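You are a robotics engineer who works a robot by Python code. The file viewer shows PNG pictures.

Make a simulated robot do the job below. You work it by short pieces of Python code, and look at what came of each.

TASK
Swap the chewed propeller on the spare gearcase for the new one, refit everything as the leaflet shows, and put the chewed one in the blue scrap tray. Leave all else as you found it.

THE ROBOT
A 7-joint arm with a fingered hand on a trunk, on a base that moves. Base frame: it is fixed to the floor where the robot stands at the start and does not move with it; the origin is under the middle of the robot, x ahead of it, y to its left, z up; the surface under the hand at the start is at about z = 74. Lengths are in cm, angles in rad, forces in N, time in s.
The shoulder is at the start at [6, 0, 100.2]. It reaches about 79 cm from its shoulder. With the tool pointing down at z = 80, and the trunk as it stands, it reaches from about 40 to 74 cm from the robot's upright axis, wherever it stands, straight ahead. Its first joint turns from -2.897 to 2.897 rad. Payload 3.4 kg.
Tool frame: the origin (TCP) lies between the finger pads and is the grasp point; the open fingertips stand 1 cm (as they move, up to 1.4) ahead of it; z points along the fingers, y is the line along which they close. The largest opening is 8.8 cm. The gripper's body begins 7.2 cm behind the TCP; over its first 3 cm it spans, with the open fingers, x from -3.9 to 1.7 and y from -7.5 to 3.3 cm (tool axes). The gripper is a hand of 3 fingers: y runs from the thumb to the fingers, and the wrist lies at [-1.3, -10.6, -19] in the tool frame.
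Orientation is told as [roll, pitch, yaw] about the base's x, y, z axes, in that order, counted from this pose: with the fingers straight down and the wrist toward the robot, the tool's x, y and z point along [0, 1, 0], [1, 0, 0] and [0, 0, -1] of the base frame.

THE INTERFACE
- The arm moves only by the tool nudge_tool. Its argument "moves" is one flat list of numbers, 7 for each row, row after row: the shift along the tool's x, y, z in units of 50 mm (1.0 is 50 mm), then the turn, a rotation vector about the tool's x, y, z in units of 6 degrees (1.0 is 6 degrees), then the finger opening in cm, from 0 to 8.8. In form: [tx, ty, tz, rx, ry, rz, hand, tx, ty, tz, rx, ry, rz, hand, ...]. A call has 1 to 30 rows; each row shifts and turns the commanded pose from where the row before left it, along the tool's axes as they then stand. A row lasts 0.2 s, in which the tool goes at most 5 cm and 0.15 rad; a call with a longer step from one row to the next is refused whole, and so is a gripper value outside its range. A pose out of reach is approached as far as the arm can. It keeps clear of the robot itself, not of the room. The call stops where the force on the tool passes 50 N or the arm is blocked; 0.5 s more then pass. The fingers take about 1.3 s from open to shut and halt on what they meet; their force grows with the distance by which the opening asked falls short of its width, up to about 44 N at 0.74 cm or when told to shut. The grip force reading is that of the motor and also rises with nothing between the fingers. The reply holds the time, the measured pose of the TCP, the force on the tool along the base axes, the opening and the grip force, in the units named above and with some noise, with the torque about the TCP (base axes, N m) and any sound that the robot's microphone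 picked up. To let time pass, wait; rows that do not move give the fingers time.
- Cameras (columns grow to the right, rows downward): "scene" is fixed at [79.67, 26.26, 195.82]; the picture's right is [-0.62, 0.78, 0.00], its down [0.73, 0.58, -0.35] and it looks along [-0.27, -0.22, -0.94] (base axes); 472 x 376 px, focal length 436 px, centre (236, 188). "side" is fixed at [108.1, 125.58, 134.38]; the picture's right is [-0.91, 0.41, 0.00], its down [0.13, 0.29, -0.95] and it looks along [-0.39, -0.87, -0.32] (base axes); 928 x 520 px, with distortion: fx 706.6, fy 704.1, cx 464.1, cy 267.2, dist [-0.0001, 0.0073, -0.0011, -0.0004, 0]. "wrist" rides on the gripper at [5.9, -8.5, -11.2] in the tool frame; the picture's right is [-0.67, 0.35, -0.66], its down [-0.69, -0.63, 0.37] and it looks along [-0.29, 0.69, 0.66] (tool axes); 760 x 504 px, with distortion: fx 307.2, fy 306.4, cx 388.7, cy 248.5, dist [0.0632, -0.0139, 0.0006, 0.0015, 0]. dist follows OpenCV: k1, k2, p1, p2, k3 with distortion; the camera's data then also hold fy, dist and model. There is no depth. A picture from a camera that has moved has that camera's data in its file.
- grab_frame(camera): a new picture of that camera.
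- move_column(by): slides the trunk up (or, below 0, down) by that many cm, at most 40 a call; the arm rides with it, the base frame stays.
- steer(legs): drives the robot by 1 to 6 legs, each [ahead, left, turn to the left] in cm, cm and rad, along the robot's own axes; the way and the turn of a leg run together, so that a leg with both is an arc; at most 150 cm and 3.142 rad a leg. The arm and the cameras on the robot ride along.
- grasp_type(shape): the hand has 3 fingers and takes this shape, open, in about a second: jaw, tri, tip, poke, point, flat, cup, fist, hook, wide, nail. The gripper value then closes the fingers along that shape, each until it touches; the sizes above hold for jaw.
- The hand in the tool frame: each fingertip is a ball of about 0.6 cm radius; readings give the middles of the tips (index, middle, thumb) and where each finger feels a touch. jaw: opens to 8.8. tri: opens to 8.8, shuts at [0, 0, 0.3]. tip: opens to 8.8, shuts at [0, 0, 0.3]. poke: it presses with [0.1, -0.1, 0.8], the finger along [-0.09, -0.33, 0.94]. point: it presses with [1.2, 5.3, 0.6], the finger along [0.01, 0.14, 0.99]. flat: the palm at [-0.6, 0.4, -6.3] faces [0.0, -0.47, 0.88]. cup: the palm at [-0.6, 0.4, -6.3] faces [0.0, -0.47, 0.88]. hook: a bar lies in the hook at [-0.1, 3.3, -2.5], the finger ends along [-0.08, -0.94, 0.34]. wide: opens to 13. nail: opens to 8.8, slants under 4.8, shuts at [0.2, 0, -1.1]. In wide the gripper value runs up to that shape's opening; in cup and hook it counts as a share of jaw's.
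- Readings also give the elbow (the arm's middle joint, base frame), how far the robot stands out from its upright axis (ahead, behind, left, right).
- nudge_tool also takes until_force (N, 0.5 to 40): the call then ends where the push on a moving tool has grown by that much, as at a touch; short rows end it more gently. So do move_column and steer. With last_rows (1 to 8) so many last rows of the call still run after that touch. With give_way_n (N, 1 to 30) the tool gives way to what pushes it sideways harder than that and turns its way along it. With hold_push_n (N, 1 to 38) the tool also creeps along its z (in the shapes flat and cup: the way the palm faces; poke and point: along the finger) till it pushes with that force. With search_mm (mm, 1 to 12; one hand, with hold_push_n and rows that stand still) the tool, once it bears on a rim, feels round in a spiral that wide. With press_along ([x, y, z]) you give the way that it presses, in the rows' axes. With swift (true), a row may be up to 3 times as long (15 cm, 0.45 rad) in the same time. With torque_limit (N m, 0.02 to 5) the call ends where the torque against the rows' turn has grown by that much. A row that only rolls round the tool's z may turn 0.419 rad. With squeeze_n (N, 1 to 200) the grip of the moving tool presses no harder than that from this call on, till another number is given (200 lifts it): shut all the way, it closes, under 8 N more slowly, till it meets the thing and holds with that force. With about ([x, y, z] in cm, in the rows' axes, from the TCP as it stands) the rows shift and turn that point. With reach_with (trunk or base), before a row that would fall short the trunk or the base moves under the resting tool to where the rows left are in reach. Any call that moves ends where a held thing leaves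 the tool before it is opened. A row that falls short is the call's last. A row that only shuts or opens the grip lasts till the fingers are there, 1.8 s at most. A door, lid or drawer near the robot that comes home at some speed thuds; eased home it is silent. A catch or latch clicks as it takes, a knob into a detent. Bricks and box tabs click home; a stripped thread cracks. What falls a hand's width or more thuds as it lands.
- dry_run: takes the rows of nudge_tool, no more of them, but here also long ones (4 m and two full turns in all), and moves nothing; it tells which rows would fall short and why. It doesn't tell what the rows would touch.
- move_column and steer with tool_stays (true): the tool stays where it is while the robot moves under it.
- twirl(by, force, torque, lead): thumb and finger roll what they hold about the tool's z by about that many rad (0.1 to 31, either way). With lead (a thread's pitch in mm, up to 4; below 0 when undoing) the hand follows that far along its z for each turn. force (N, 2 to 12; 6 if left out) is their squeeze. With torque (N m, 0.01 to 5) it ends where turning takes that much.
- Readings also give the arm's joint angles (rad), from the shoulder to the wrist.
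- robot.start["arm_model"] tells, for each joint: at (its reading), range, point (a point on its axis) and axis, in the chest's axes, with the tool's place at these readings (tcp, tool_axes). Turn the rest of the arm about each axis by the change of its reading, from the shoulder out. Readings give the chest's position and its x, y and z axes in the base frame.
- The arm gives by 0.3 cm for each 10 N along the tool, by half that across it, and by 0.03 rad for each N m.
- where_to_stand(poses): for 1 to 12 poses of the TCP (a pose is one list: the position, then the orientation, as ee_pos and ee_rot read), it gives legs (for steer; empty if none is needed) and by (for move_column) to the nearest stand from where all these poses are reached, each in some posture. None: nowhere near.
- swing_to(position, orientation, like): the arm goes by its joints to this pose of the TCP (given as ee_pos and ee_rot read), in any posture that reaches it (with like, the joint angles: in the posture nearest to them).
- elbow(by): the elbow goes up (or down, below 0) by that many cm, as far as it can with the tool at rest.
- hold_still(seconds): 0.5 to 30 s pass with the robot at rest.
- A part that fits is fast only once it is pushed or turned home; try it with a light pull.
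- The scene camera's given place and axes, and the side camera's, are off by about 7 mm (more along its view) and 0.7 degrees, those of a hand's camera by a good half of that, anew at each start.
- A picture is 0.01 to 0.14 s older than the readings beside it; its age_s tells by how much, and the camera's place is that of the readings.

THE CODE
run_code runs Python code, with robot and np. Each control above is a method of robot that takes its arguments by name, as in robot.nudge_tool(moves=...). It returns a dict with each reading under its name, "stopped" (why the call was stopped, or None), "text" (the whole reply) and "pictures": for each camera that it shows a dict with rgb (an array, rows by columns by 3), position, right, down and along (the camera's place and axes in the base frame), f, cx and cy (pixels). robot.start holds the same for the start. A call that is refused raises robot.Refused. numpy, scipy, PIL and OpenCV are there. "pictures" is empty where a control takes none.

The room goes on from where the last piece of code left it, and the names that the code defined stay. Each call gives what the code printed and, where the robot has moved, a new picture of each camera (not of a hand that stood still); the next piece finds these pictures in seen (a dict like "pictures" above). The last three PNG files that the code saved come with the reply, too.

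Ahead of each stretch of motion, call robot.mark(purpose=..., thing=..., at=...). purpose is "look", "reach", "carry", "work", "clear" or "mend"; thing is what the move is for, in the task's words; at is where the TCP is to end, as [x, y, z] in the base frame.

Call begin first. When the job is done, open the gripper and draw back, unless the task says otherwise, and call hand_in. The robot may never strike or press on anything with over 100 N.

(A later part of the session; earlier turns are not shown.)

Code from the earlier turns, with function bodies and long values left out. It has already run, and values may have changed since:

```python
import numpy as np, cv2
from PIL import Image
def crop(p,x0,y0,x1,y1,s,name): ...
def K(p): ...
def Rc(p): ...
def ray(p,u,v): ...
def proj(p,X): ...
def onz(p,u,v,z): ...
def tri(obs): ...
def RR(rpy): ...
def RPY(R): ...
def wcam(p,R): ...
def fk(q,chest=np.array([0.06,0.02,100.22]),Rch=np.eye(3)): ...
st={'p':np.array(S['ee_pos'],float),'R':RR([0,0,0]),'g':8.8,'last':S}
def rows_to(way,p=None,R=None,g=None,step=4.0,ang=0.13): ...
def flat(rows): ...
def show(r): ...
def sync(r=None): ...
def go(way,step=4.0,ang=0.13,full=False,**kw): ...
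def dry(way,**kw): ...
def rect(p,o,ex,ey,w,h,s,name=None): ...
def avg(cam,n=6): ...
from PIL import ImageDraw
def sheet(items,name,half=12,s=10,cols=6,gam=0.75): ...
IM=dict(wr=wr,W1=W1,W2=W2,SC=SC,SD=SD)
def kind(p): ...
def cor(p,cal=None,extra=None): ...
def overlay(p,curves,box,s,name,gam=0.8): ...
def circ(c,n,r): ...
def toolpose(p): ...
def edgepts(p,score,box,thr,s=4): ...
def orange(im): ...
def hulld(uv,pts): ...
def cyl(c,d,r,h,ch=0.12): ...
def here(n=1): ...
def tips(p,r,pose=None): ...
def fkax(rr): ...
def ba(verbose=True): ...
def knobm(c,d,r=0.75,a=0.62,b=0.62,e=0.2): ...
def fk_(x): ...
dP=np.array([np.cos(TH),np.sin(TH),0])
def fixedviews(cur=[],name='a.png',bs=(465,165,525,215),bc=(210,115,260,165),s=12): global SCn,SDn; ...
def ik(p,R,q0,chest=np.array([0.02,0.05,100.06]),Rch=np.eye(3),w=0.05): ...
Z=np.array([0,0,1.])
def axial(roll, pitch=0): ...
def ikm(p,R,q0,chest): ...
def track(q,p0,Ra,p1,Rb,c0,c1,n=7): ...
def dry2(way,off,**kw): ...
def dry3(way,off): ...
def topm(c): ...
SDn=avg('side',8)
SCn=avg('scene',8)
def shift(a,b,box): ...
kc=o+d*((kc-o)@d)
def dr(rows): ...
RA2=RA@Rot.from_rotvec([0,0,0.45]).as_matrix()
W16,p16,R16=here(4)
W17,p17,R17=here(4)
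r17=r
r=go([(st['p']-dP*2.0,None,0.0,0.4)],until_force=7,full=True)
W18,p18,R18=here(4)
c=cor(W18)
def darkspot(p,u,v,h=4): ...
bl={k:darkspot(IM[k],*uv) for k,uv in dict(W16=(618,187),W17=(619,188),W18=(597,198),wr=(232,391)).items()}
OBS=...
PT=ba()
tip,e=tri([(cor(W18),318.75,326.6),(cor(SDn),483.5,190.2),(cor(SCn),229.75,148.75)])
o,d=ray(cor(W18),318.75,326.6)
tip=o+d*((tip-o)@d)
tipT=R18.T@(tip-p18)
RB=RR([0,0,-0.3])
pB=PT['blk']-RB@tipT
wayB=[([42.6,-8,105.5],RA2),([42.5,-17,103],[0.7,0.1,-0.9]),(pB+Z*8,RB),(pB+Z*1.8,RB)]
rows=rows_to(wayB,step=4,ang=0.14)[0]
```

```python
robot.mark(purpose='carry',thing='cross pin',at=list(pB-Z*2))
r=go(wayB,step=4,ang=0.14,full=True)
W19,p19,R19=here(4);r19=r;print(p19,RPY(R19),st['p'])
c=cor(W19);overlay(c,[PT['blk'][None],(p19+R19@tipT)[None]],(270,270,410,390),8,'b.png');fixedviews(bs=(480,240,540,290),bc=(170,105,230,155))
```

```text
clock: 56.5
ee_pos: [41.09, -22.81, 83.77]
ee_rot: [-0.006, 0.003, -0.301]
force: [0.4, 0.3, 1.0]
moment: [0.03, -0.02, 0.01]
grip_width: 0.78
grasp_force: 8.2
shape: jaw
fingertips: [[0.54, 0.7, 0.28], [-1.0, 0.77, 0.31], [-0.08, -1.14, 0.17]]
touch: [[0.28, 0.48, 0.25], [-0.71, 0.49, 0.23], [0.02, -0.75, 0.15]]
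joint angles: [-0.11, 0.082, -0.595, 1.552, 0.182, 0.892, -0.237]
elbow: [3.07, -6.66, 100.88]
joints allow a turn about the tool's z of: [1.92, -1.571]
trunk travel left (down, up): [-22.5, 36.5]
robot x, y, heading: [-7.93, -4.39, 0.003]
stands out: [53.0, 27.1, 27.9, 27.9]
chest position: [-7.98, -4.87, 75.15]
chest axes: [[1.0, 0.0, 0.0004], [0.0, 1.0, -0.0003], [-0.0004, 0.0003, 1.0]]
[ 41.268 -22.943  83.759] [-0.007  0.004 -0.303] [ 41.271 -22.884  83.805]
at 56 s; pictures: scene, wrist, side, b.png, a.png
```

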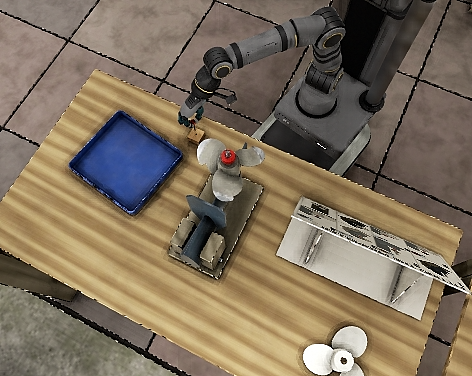

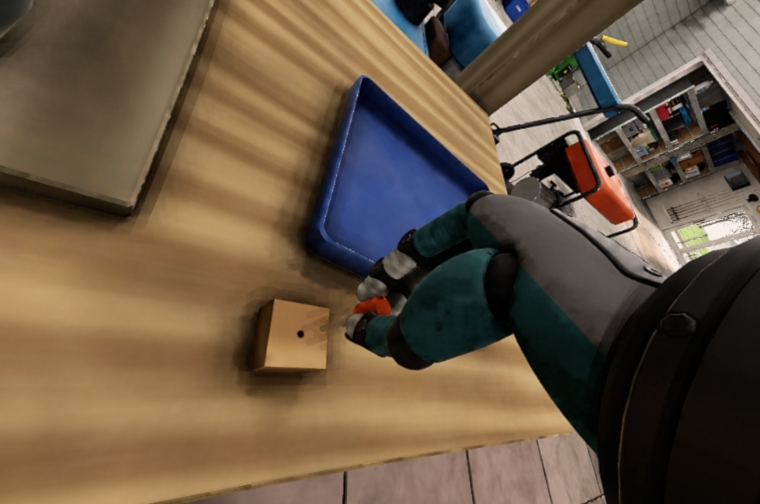

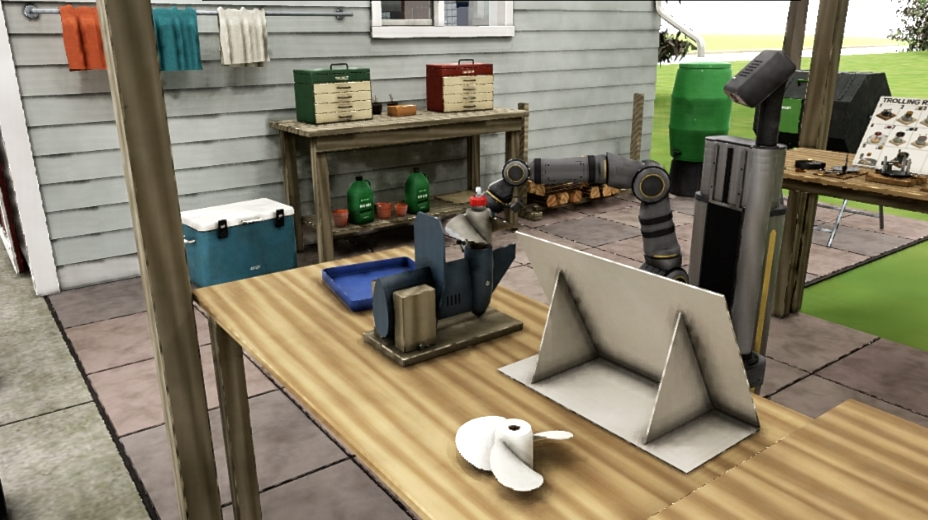

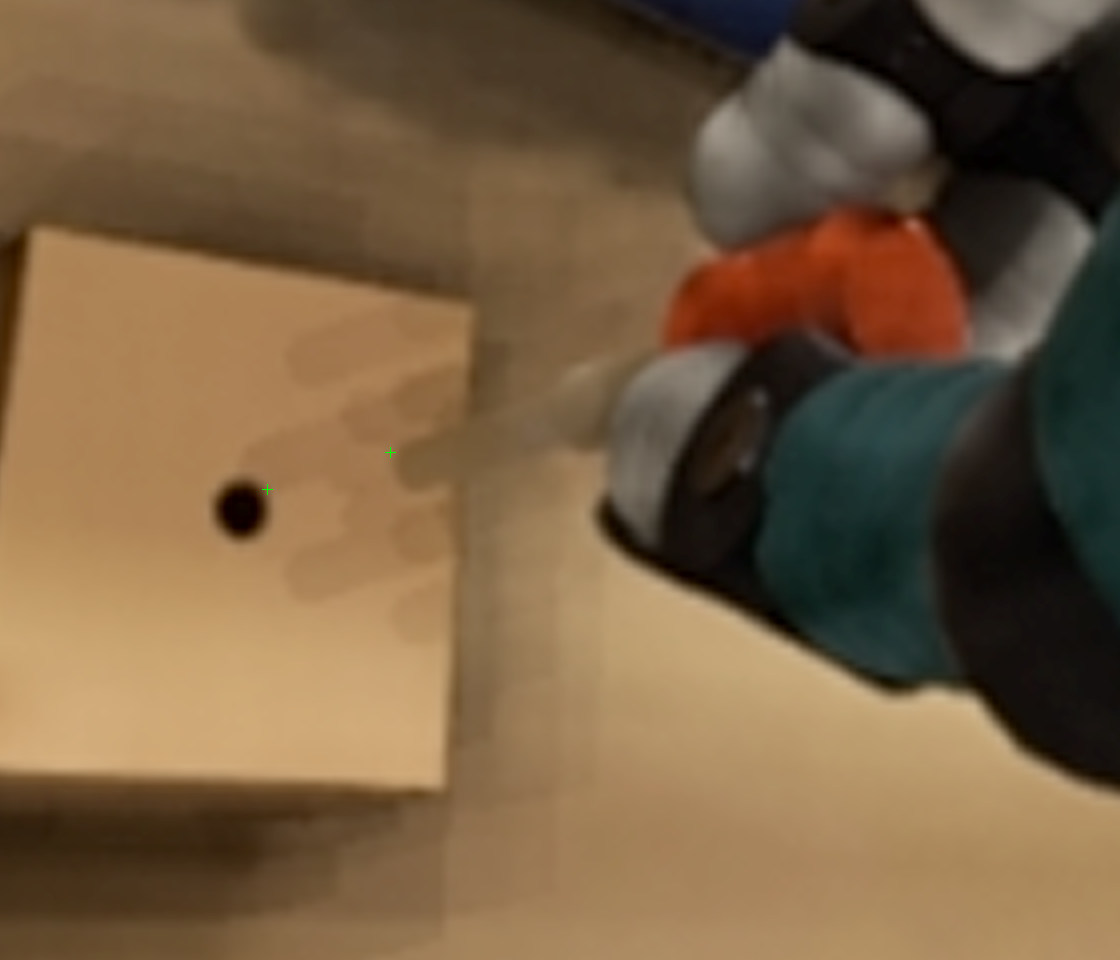

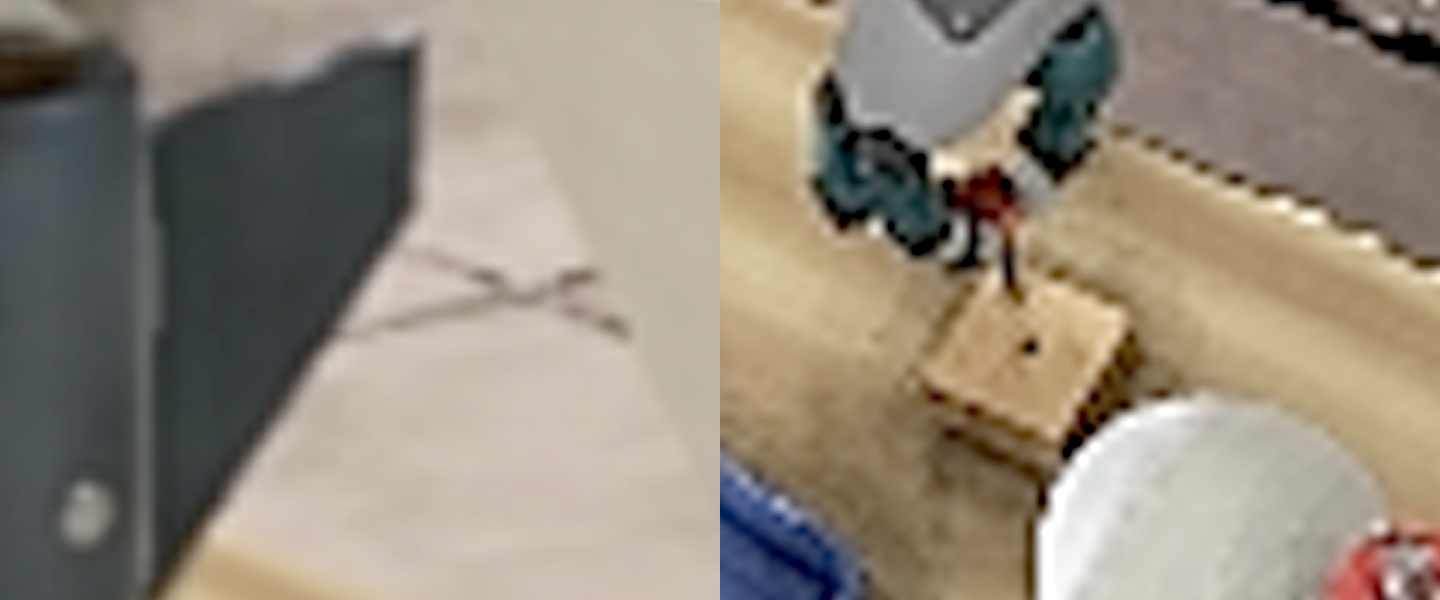

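```python
IM['W19']=W19
OBS=[o for o in OBS if o[:2]!=('blk','SC')]+[('blk','W19',*darkspot(W19,300,334,6)),('blk','SC',195.9,133.9)]
PT=ba(False);print(PT['blk'],proj(cor(W19),PT['blk']),OBS[-2])
def onT(w,u,v,z):
    p,R=toolpose(w);o,d=ray(cor(w),u,v);o=R.T@(o-p);d=R.T@d;return o+d*(z-o[2])/d[2]
tipT=onT(W19,320.3,328.4,4.82);print(tipT)
hole=onz(cor(W19),*OBS[-2][2:],PT['blk'][2]);tipw=p19+R19@tipT;print(hole,tipw,proj(cor(SCn),[hole,tipw]))
dlt=hole-tipw;print(dlt)
a=st['p']+dlt+Z*0.35
r=go([(a,None,0.0,0.8)])
W20,p20,R20=here(4);r20=r;print(p20,p20+R20@tipT-hole)
c=cor(W20);overlay(c,[hole[None],(p20+R20@tipT)[None]],(290,300,350,350),16,'b.png',0.9);
```

```text
[ 41.191 -22.725  76.849] [[301.43  332.772]] ('blk', 'W19', np.float64(300.24743816254414), np.float64(333.5076855123675))
[ 0.041 -0.141  4.82 ]
[ 41.122 -22.664  76.849] [ 41.118 -22.888  78.939] [[195.812 133.618]
 [194.586 130.021]]
[ 0.004  0.224 -2.091]
{'stopped': None, 'clock': 58.1, 'ee_pos': [41.11, -22.73, 82.16], 'ee_rot': [-0.006, 0.003, -0.303], 'force': [0.6, -0.1, 0.0], 'moment': [0.0, -0.02, -0.01], 'grip_width': 0.76, 'grasp_force': 8.3, 'joint angles': [-0.112, 0.077, -0.59, 1.611, 0.18, 0.838, -0.239]}
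[ 41.373 -22.845  82.089] [ 0.104 -0.111  0.421]
at 58 s; pictures: scene, wrist, side, b.png
```

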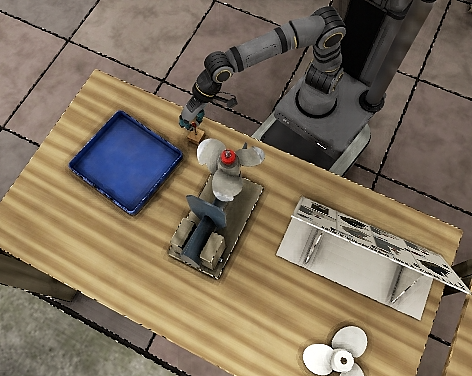

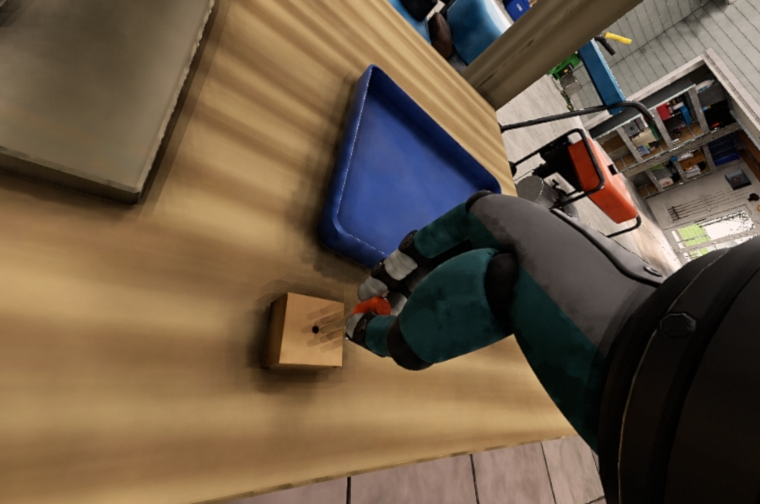

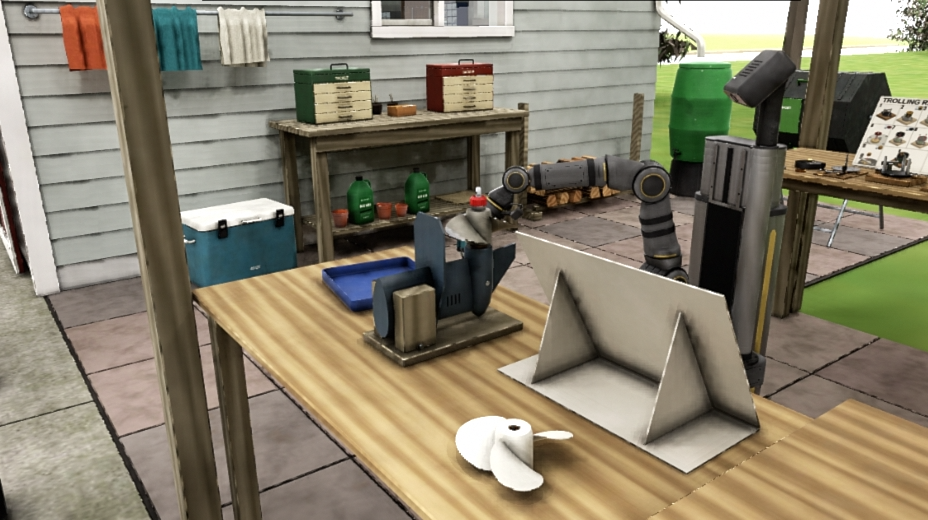

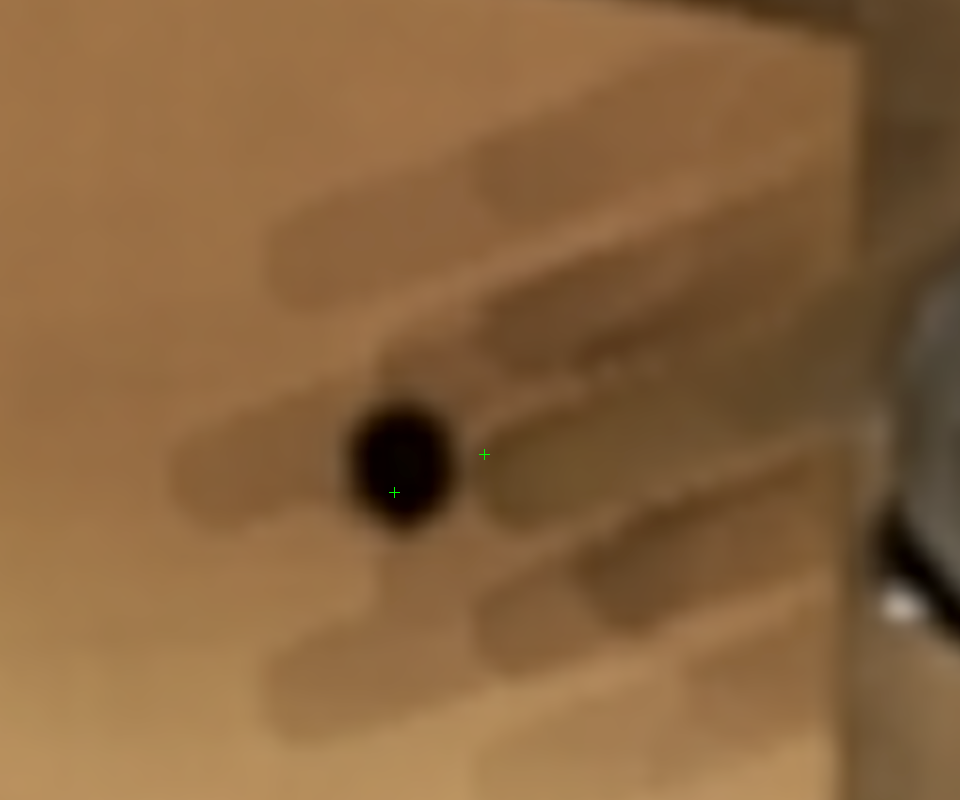

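```python
tipT=onT(W20,321.8,329.8,4.8);hT=onT(W20,315.06,329.06,4.8+0.48);print(tipT,hT,hT-tipT)
d=R20@np.r_[(hT-tipT)[:2],0];d[2]=0
r=go([(st['p']+d-Z*0.1,None,0.0),(st['p']+d-Z*2.7,None,0.0,0.25)],until_force=3,full=True)
W21,p21,R21=here(4);r21=r;print(p21)
c=cor(W21);overlay(c,[],(290,280,400,360),10,'b.png',0.8);
```

```text
[-0.078 -0.159  4.8  ] [ 0.142 -0.152  5.28 ] [0.22  0.006 0.48 ]
clock: 59.9
ee_pos: [41.3, -22.47, 81.34]
ee_rot: [-0.006, 0.003, -0.303]
force: [-0.2, 0.2, 1.1]
moment: [0.01, -0.03, -0.02]
grip_width: 0.6
grasp_force: 10.1
shape: jaw
fingertips: [[0.49, 0.66, 0.29], [-0.84, 0.79, 0.35], [-0.02, -1.08, 0.15]]
touch: [[0.31, 0.43, 0.3], [-0.52, 0.63, 0.29], [0.05, -0.76, 0.23]]
joint angles: [-0.117, 0.073, -0.585, 1.635, 0.173, 0.813, -0.23]
elbow: [3.02, -6.39, 100.86]
joints allow a turn about the tool's z of: [1.92, -1.571]
trunk travel left (down, up): [-22.5, 36.5]
robot x, y, heading: [-7.93, -4.39, 0.003]
stands out: [53.1, 27.1, 27.9, 27.9]
chest position: [-7.99, -4.87, 75.15]
chest axes: [[1.0, 0.0, 0.0005], [0.0, 1.0, -0.0003], [-0.0005, 0.0003, 1.0]]
stopped in row 6: the force on the tool changed by as much as was asked; the commanded pose now lies on the row's line, as far along as the tool got
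[ 41.322 -22.462  81.461]
at 60 s; pictures: scene, wrist, side, b.png
```

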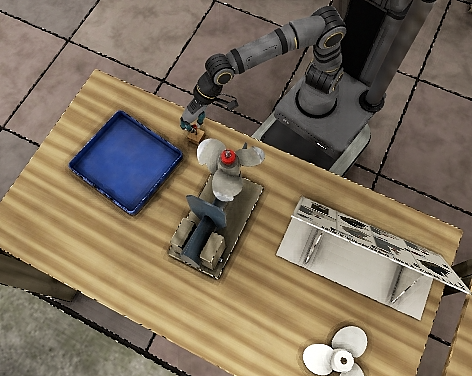

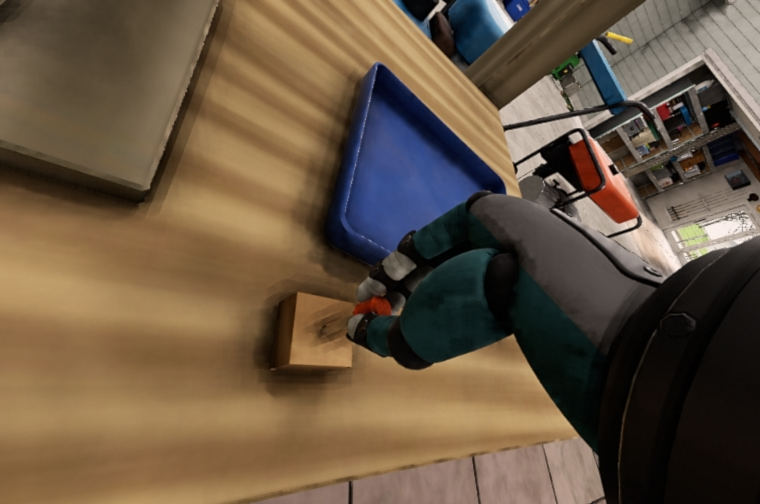

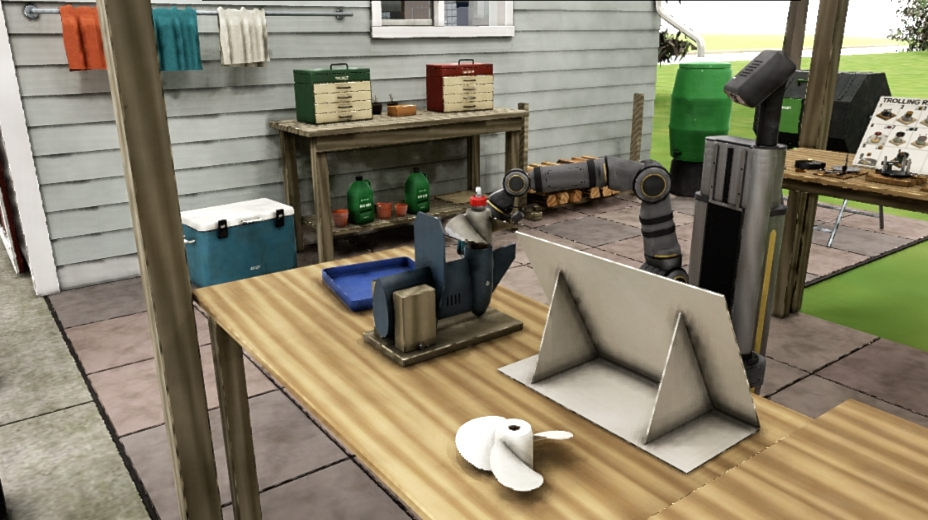

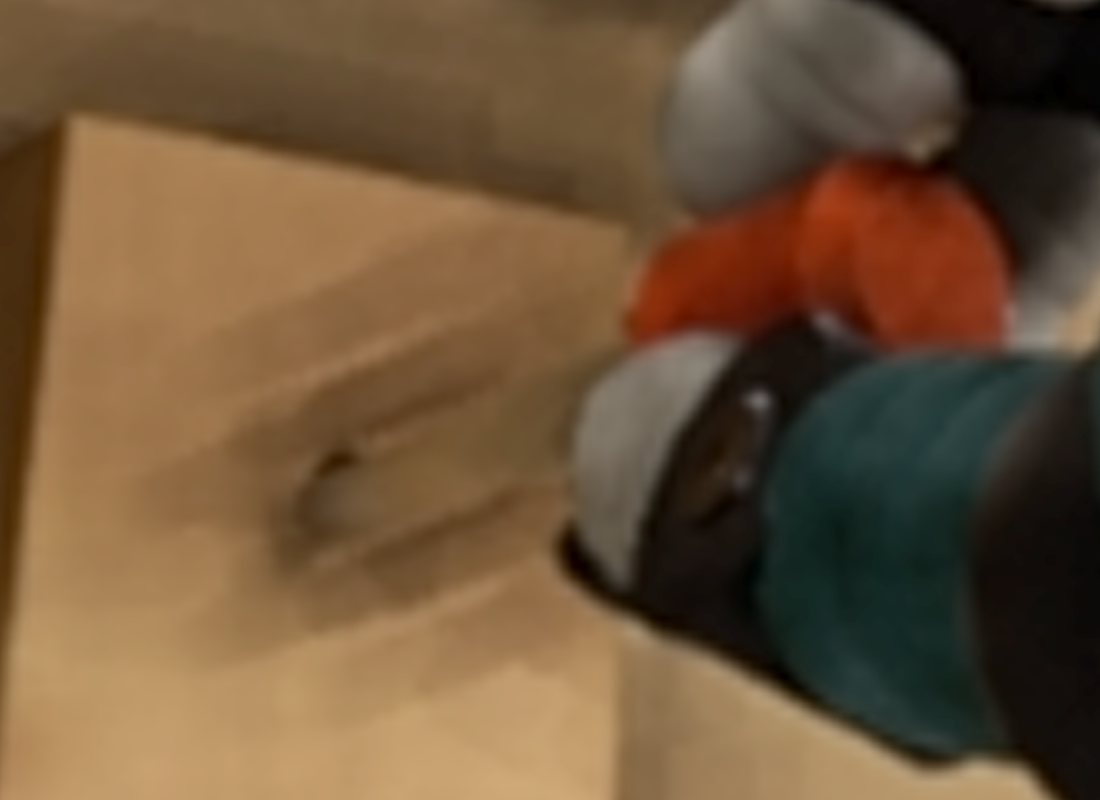

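```python
d=R21@np.array([0.07,0.02,0]);d[2]=0
st['R']=RB
r=go([(st['p']+d,None,0.0),(st['p']+d-Z*1.9,None,0.0,0.2)],until_force=6,full=True)
W22,p22,R22=here(4);r22=r;print(p22)
c=cor(W22);overlay(c,[],(290,270,400,360),10,'b.png',0.8);
```

```text
clock: 61.4
ee_pos: [41.22, -22.42, 81.3]
ee_rot: [-0.006, 0.003, -0.301]
force: [0.5, 0.4, 1.3]
moment: [-0.02, 0.02, 0.01]
grip_width: 0.81
grasp_force: 11.9
shape: jaw
fingertips: [[0.48, 0.75, 0.27], [-0.86, 0.76, 0.32], [-0.02, -1.08, 0.15]]
touch: [[0.23, 0.53, 0.31], [-0.61, 0.45, 0.33], [-0.08, -0.72, 0.28]]
joint angles: [-0.115, 0.072, -0.583, 1.639, 0.173, 0.812, -0.232]
elbow: [3.02, -6.39, 100.86]
joints allow a turn about the tool's z of: [1.92, -1.571]
trunk travel left (down, up): [-22.5, 36.5]
robot x, y, heading: [-7.93, -4.39, 0.003]
stands out: [53.1, 27.1, 27.9, 27.9]
chest position: [-7.99, -4.87, 75.14]
chest axes: [[1.0, 0.0, 0.0005], [0.0, 1.0, -0.0004], [-0.0005, 0.0004, 1.0]]
stopped in row 5: the force on the tool changed by as much as was asked; the commanded pose now lies on the row's line, as far along as the tool got
[ 41.262 -22.466  81.371]
at 61 s; pictures: scene, wrist, side, b.png
```

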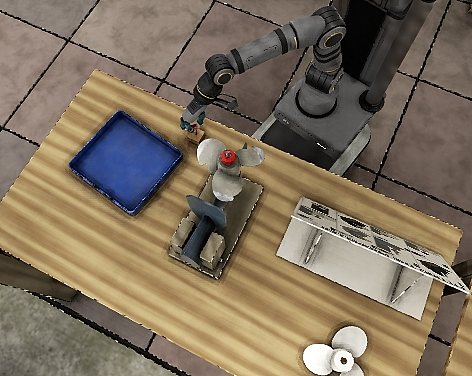

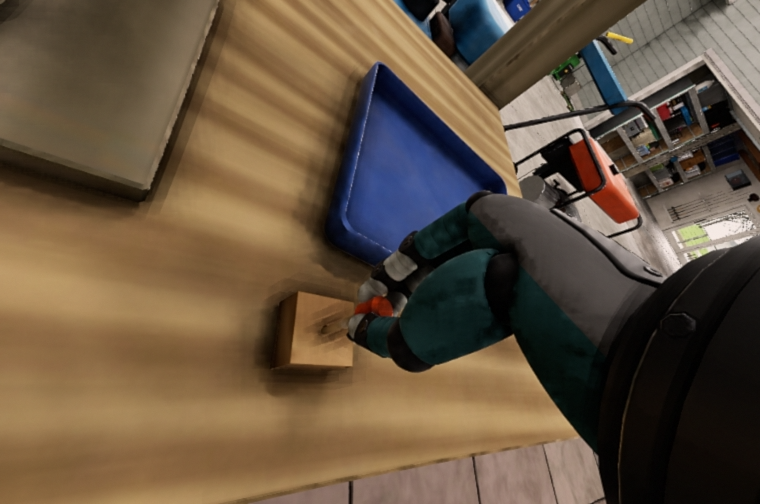

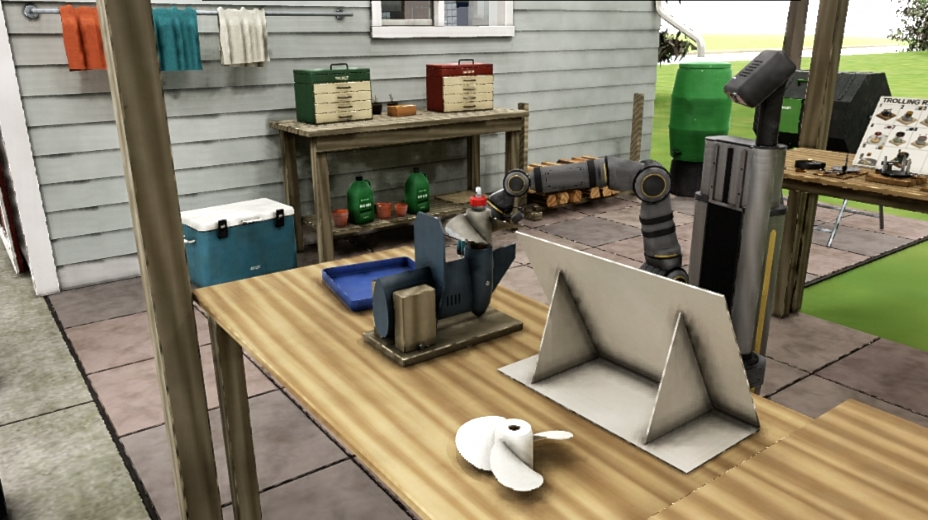

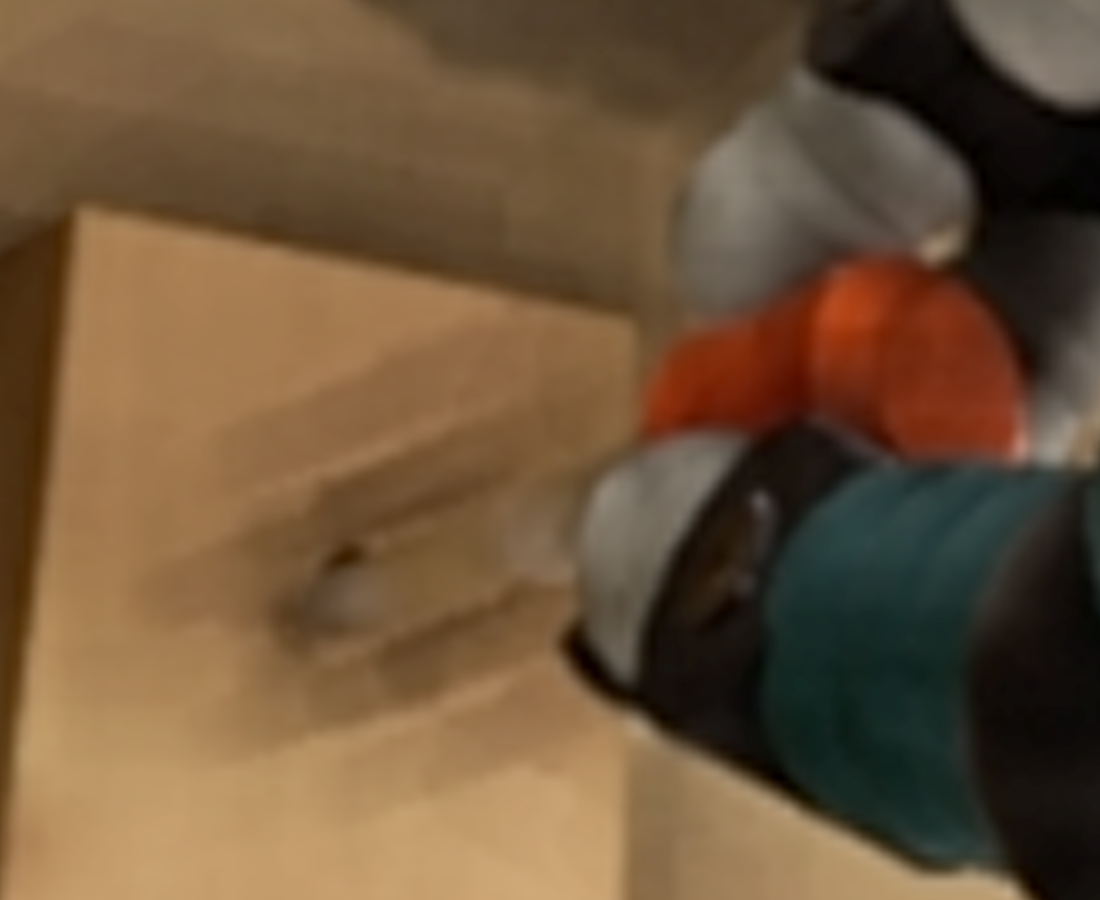

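```python
def corners(w,guess):
    g=cv2.cvtColor(w['rgb'],cv2.COLOR_RGB2GRAY).astype(np.float32)
    from scipy.ndimage import map_coordinates
    G=np.array(guess,float);lines=[]
    for i in range(4):
        a,b=G[i],G[(i+1)%4];t=(b-a)/np.linalg.norm(b-a);n=np.array([-t[1],t[0]]);pts=[]
        for f in list(np.linspace(.06,.3,8))+list(np.linspace(.7,.94,8)):
            c=a+(b-a)*f;s=np.linspace(-3,3,61);pr=map_coordinates(g,[c[1]+s*n[1],c[0]+s*n[0]],order=3);dd=np.abs(np.gradient(pr));pts.append(c+n*s[dd.argmax()])
        lines.append(cv2.fitLine(np.array(pts,np.float32),cv2.DIST_HUBER,0,.01,.01).ravel())
    out=[]
    for i in range(4):
        l1,l2=lines[i-1],lines[i];s=np.linalg.solve(np.c_[l1[:2],-l2[:2]],l2[2:]-l1[2:]);out.append(l1[2:]+s[0]*l1[:2])
    return np.array(out)
c20=corners(W20,[(288.5,292.5),(344,302.5),(341.5,366),(279,364)]);c22=corners(W22,[(297.8,290.7),(353.5,302),(352,367),(289,364.5)])
print(c20,c22)
H=cv2.getPerspectiveTransform(c20.astype(np.float32),c22.astype(np.float32));h22=cv2.perspectiveTransform(np.array([[[315.06,329.06]]]),H)[0,0];print(h22)
im=overlay(cor(W22),[],(305,310,355,350),20,None,0.7);d=ImageDraw.Draw(im);x,y=(h22-[305,310])*20;d.ellipse([x-66,y-78,x+66,y+78],outline=(0,255,0));im.save('a.png')
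```

```text
[[287.907 291.518]
 [343.737 302.663]
 [341.378 365.693]
 [278.714 362.578]] [[297.868 290.578]
 [353.66  302.078]
 [352.008 365.983]
 [289.421 362.885]]
[325.4 328.8]
at 61 s; pictures: a.png
```

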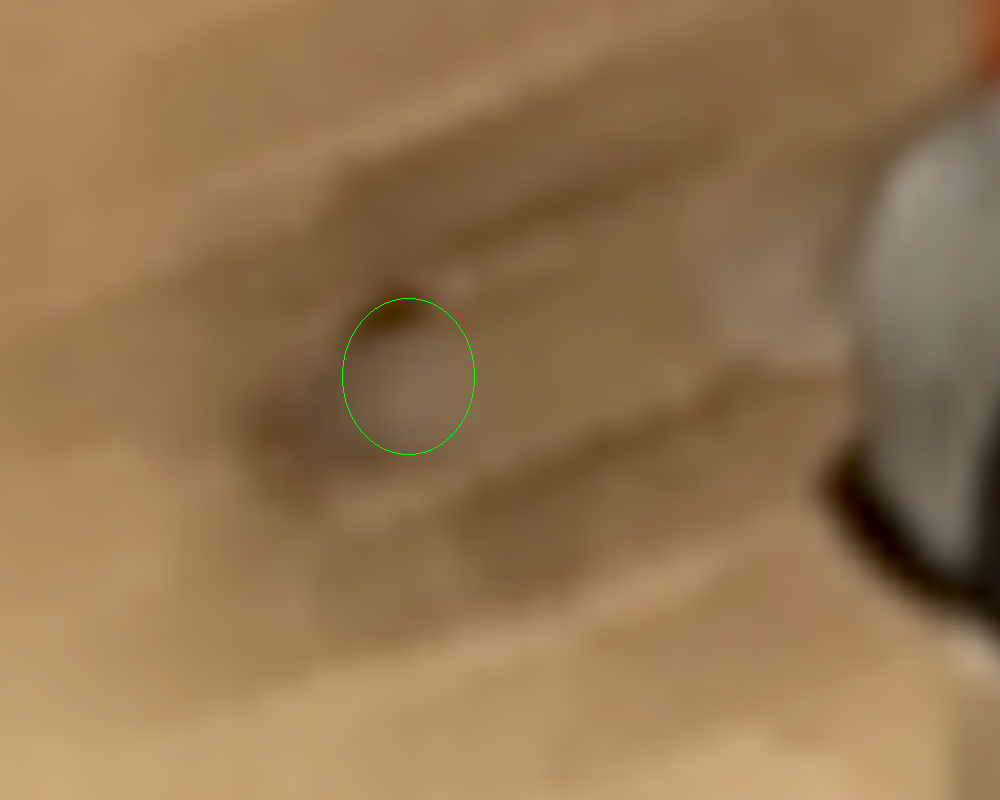

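```python
print([onT(W22,325.4,328.8,z) for z in (4.5,4.6,4.7)])
robot.mark(purpose='mend',thing='cross pin',at=list(st['p']-Z*1.9))
r=go([(st['p']+Z*0.35,None,0.0)])
W23,p23,R23=here(6);r23=r;print(p23)
c23=corners(W23,c22+[-3,1]);H=cv2.getPerspectiveTransform(c20.astype(np.float32),c23.astype(np.float32));h23=cv2.perspectiveTransform(np.array([[[315.06,329.06]]]),H)[0,0];print(c23,h23)
im=overlay(cor(W23),[],(305,310,355,350),20,None,0.7);d=ImageDraw.Draw(im);x,y=(h23-[305,310])*20;d.ellipse([x-66,y-78,x+66,y+78],outline=(0,255,0));im.save('a.png')
fixedviews(bs=(480,240,540,290),bc=(170,105,230,155),name='b.png')
```

```text
[array([-0.129, -0.12 ,  4.5  ]), array([-0.166, -0.069,  4.6  ]), array([-0.203, -0.017,  4.7  ])]
{'stopped': None, 'clock': 62.2, 'ee_pos': [41.22, -22.4, 81.62], 'ee_rot': [-0.006, 0.003, -0.303], 'force': [0.4, 1.0, -0.1], 'moment': [0.02, 0.0, -0.01], 'grip_width': 0.75, 'grasp_force': 8.7, 'joint angles': [-0.115, 0.073, -0.583, 1.63, 0.171, 0.82, -0.229]}
[ 41.453 -22.477  81.531]
[[296.438 292.127]
 [351.814 303.206]
 [350.252 366.928]
 [288.021 363.96 ]] [323.724 329.93 ]
at 62 s; pictures: scene, wrist, side, a.png, b.png
```

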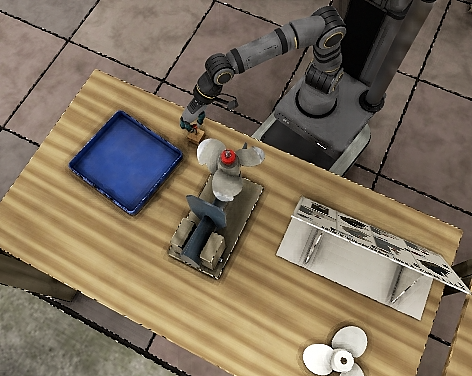

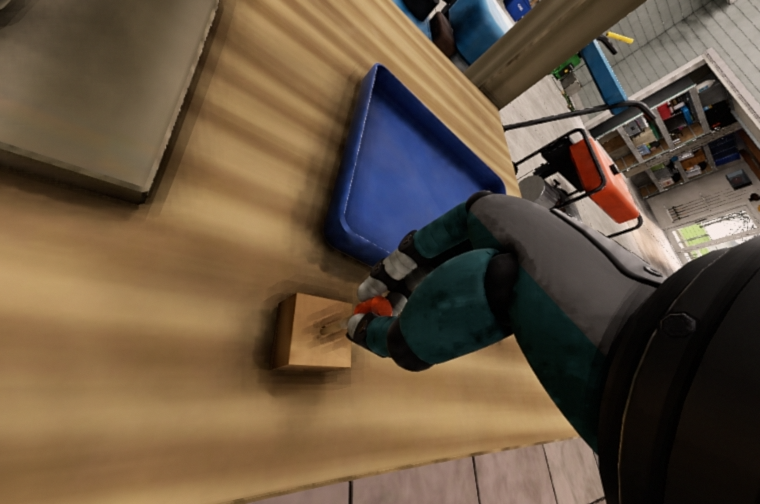

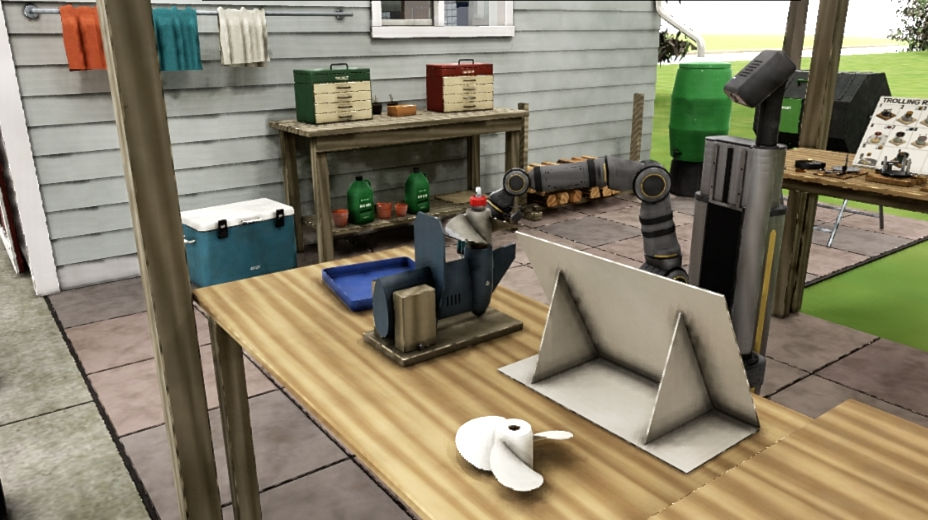

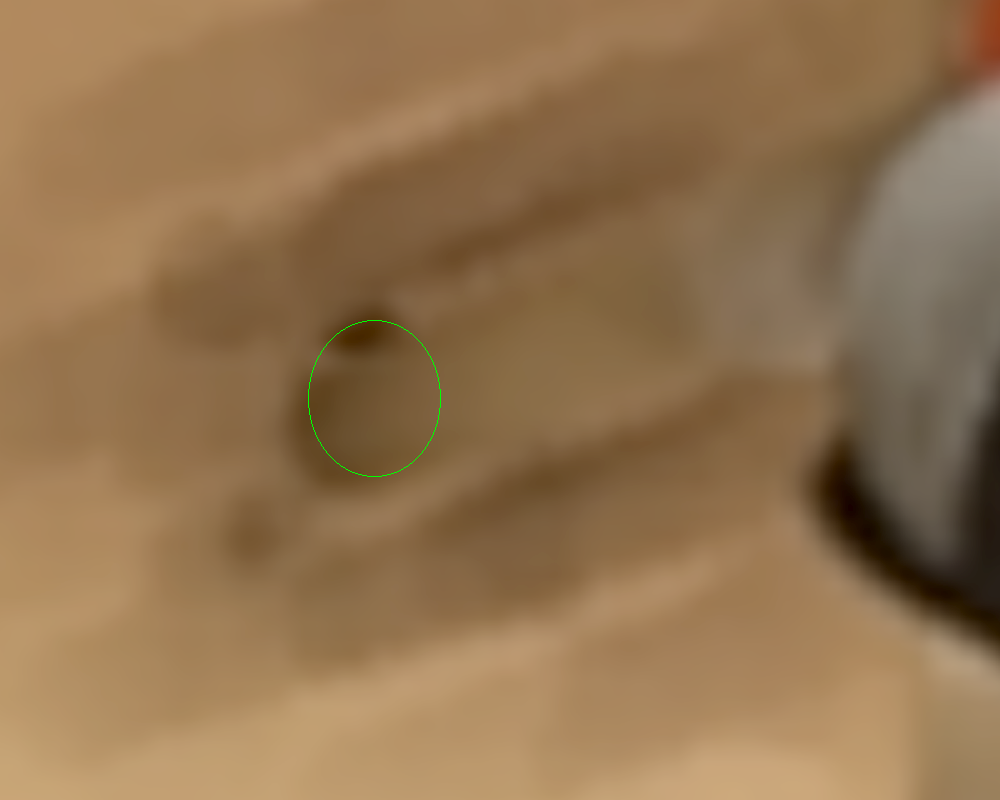

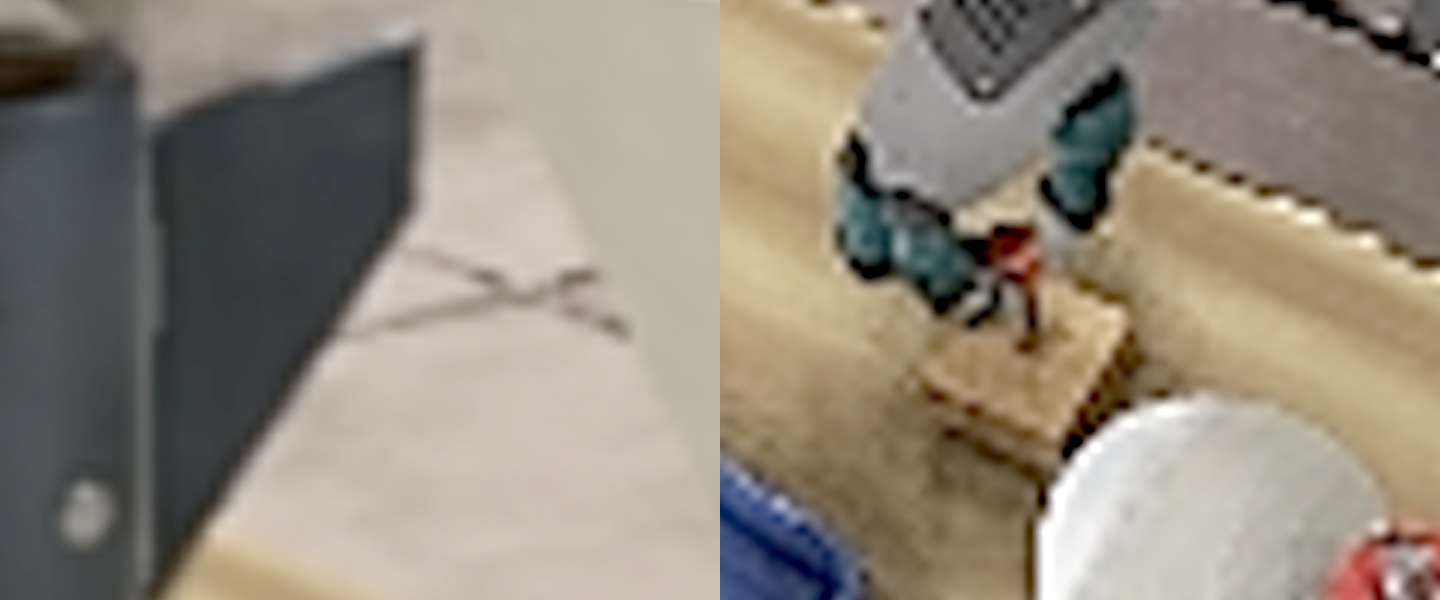

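```python
tipT=onT(W23,322,331.25,4.7);hT=onT(W23,323.5,329.7,4.9);print(tipT,hT,hT-tipT)
d=R23@np.r_[(hT-tipT)[:2],0];d[2]=0
r=go([(st['p']+d+Z*0.05,None,0.0),(None,None,0.0),(st['p']+d-Z*2.2,None,0.0,0.2)],until_force=5,full=True)
W24,p24,R24=here(4);r24=r;print(p24)
c=cor(W24);overlay(c,[],(290,270,400,360),10,'b.png',0.8);
```

```text
[-0.1  -0.27  4.7 ] [-0.202 -0.035  4.9  ] [-0.102  0.235  0.2  ]
clock: 65.6
ee_pos: [41.39, -22.55, 79.49]
ee_rot: [-0.006, 0.003, -0.303]
force: [0.3, 0.4, 0.0]
moment: [0.01, 0.02, 0.03]
grip_width: 0.77
grasp_force: 8.7
shape: jaw
fingertips: [[0.51, 0.74, 0.22], [-0.91, 0.73, 0.29], [-0.02, -1.08, 0.15]]
touch: [[0.22, 0.5, 0.25], [-0.63, 0.53, 0.31], [-0.08, -0.6, 0.14]]
joint angles: [-0.105, 0.089, -0.579, 1.684, 0.199, 0.754, -0.257]
elbow: [3.27, -6.26, 100.99]
joints allow a turn about the tool's z of: [2.094, -1.745]
trunk travel left (down, up): [-22.5, 36.5]
robot x, y, heading: [-7.93, -4.39, 0.003]
stands out: [53.3, 27.1, 27.9, 27.9]
chest position: [-7.98, -4.87, 75.15]
chest axes: [[1.0, 0.0, 0.0004], [0.0, 1.0, -0.0003], [-0.0004, 0.0003, 1.0]]
[ 41.489 -22.731  79.384]
at 66 s; pictures: scene, wrist, side, b.png
```

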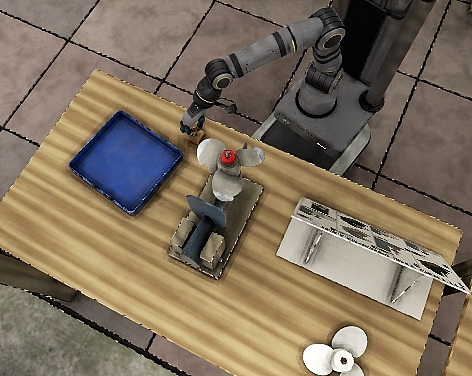

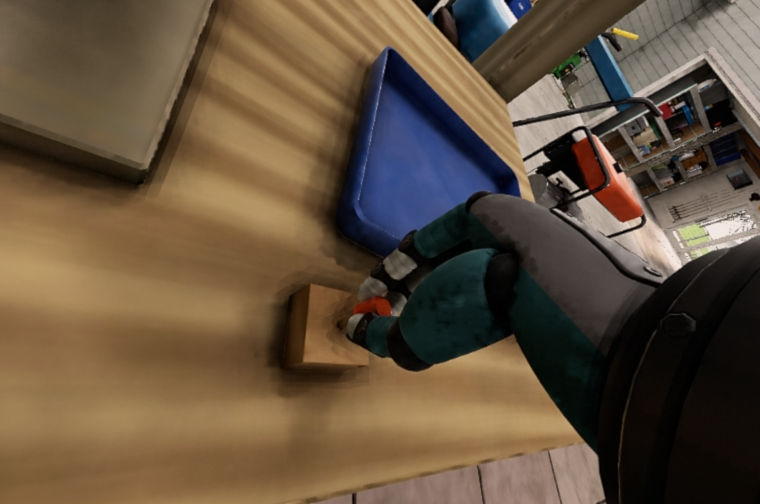

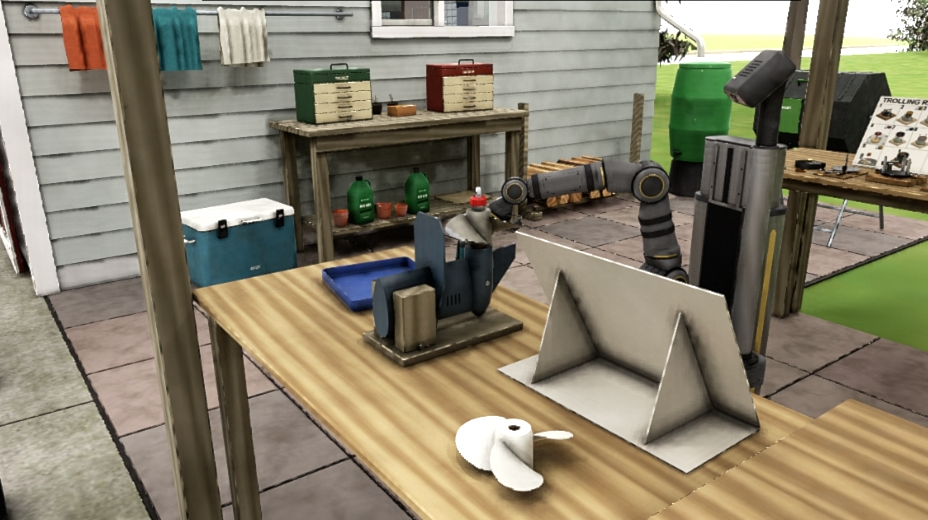

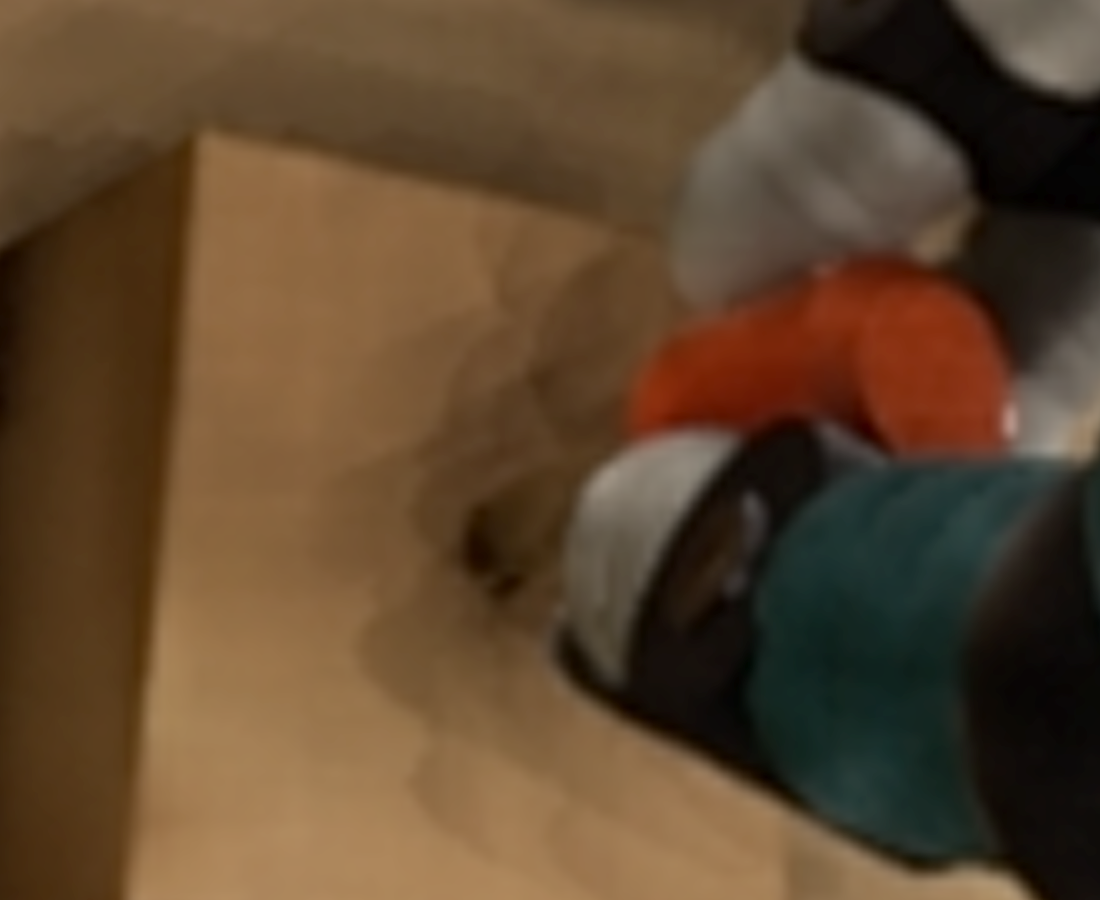

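```python
r=go([(st['p']-Z*0.2,None,0.0,0.2)],until_force=4)
pinGrip=(st['p'].copy(),st['R'].copy());print(pinGrip[0])
robot.mark(purpose='clear',thing='cross pin',at=list(st['p']+Z*4))
r=go([(None,None,1.6),(st['p']+Z*0.4,None,3.0),(st['p']+Z*4,None,4.5)])
W25,p25,R25=here(4);r25=r
overlay(cor(W25),[],(270,270,400,380),8,'b.png',0.8)
AXY=PT['top'][:2].copy()
def ring(z,r,xy=None): return circ([*(AXY if xy is None else xy),z],Z,r)
mod=[ring(104.45,.36),ring(102.75,1.05),ring(102.1,1.7),ring(100.7,1.7),ring(100.0,1.35),ring(100.0,2.1)]
ims=[]
for k in ('W5','W13','W14','W14b'):
    c=cor(IM[k]);u,v=proj(c,[*AXY,101.5])[0].round().astype(int)
    ims.append(np.array(overlay(c,mod,(u-55,v-55,u+55,v+55),6,None,0.6)))
Image.fromarray(np.vstack([np.hstack(ims[:2]),np.hstack(ims[2:])])).save('a.png')
```

```text
{'stopped': None, 'clock': 66.3, 'ee_pos': [41.29, -22.58, 79.2], 'ee_rot': [-0.006, 0.003, -0.303], 'force': [0.2, -0.4, 0.6], 'moment': [0.03, 0.0, 0.01], 'grip_width': 0.77, 'grasp_force': 9.0, 'joint angles': [-0.106, 0.087, -0.579, 1.693, 0.197, 0.747, -0.255]}
[ 41.414 -22.587  79.25 ]
{'stopped': None, 'clock': 68.2, 'ee_pos': [41.46, -22.51, 83.16], 'ee_rot': [-0.006, 0.003, -0.303], 'force': [-1.0, 0.0, 0.2], 'moment': [-0.02, 0.04, 0.02], 'grip_width': 4.32, 'grasp_force': 0.0, 'joint angles': [-0.103, 0.082, -0.579, 1.571, 0.175, 0.871, -0.229]}
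at 68 s; pictures: scene, wrist, side, b.png, a.png
```

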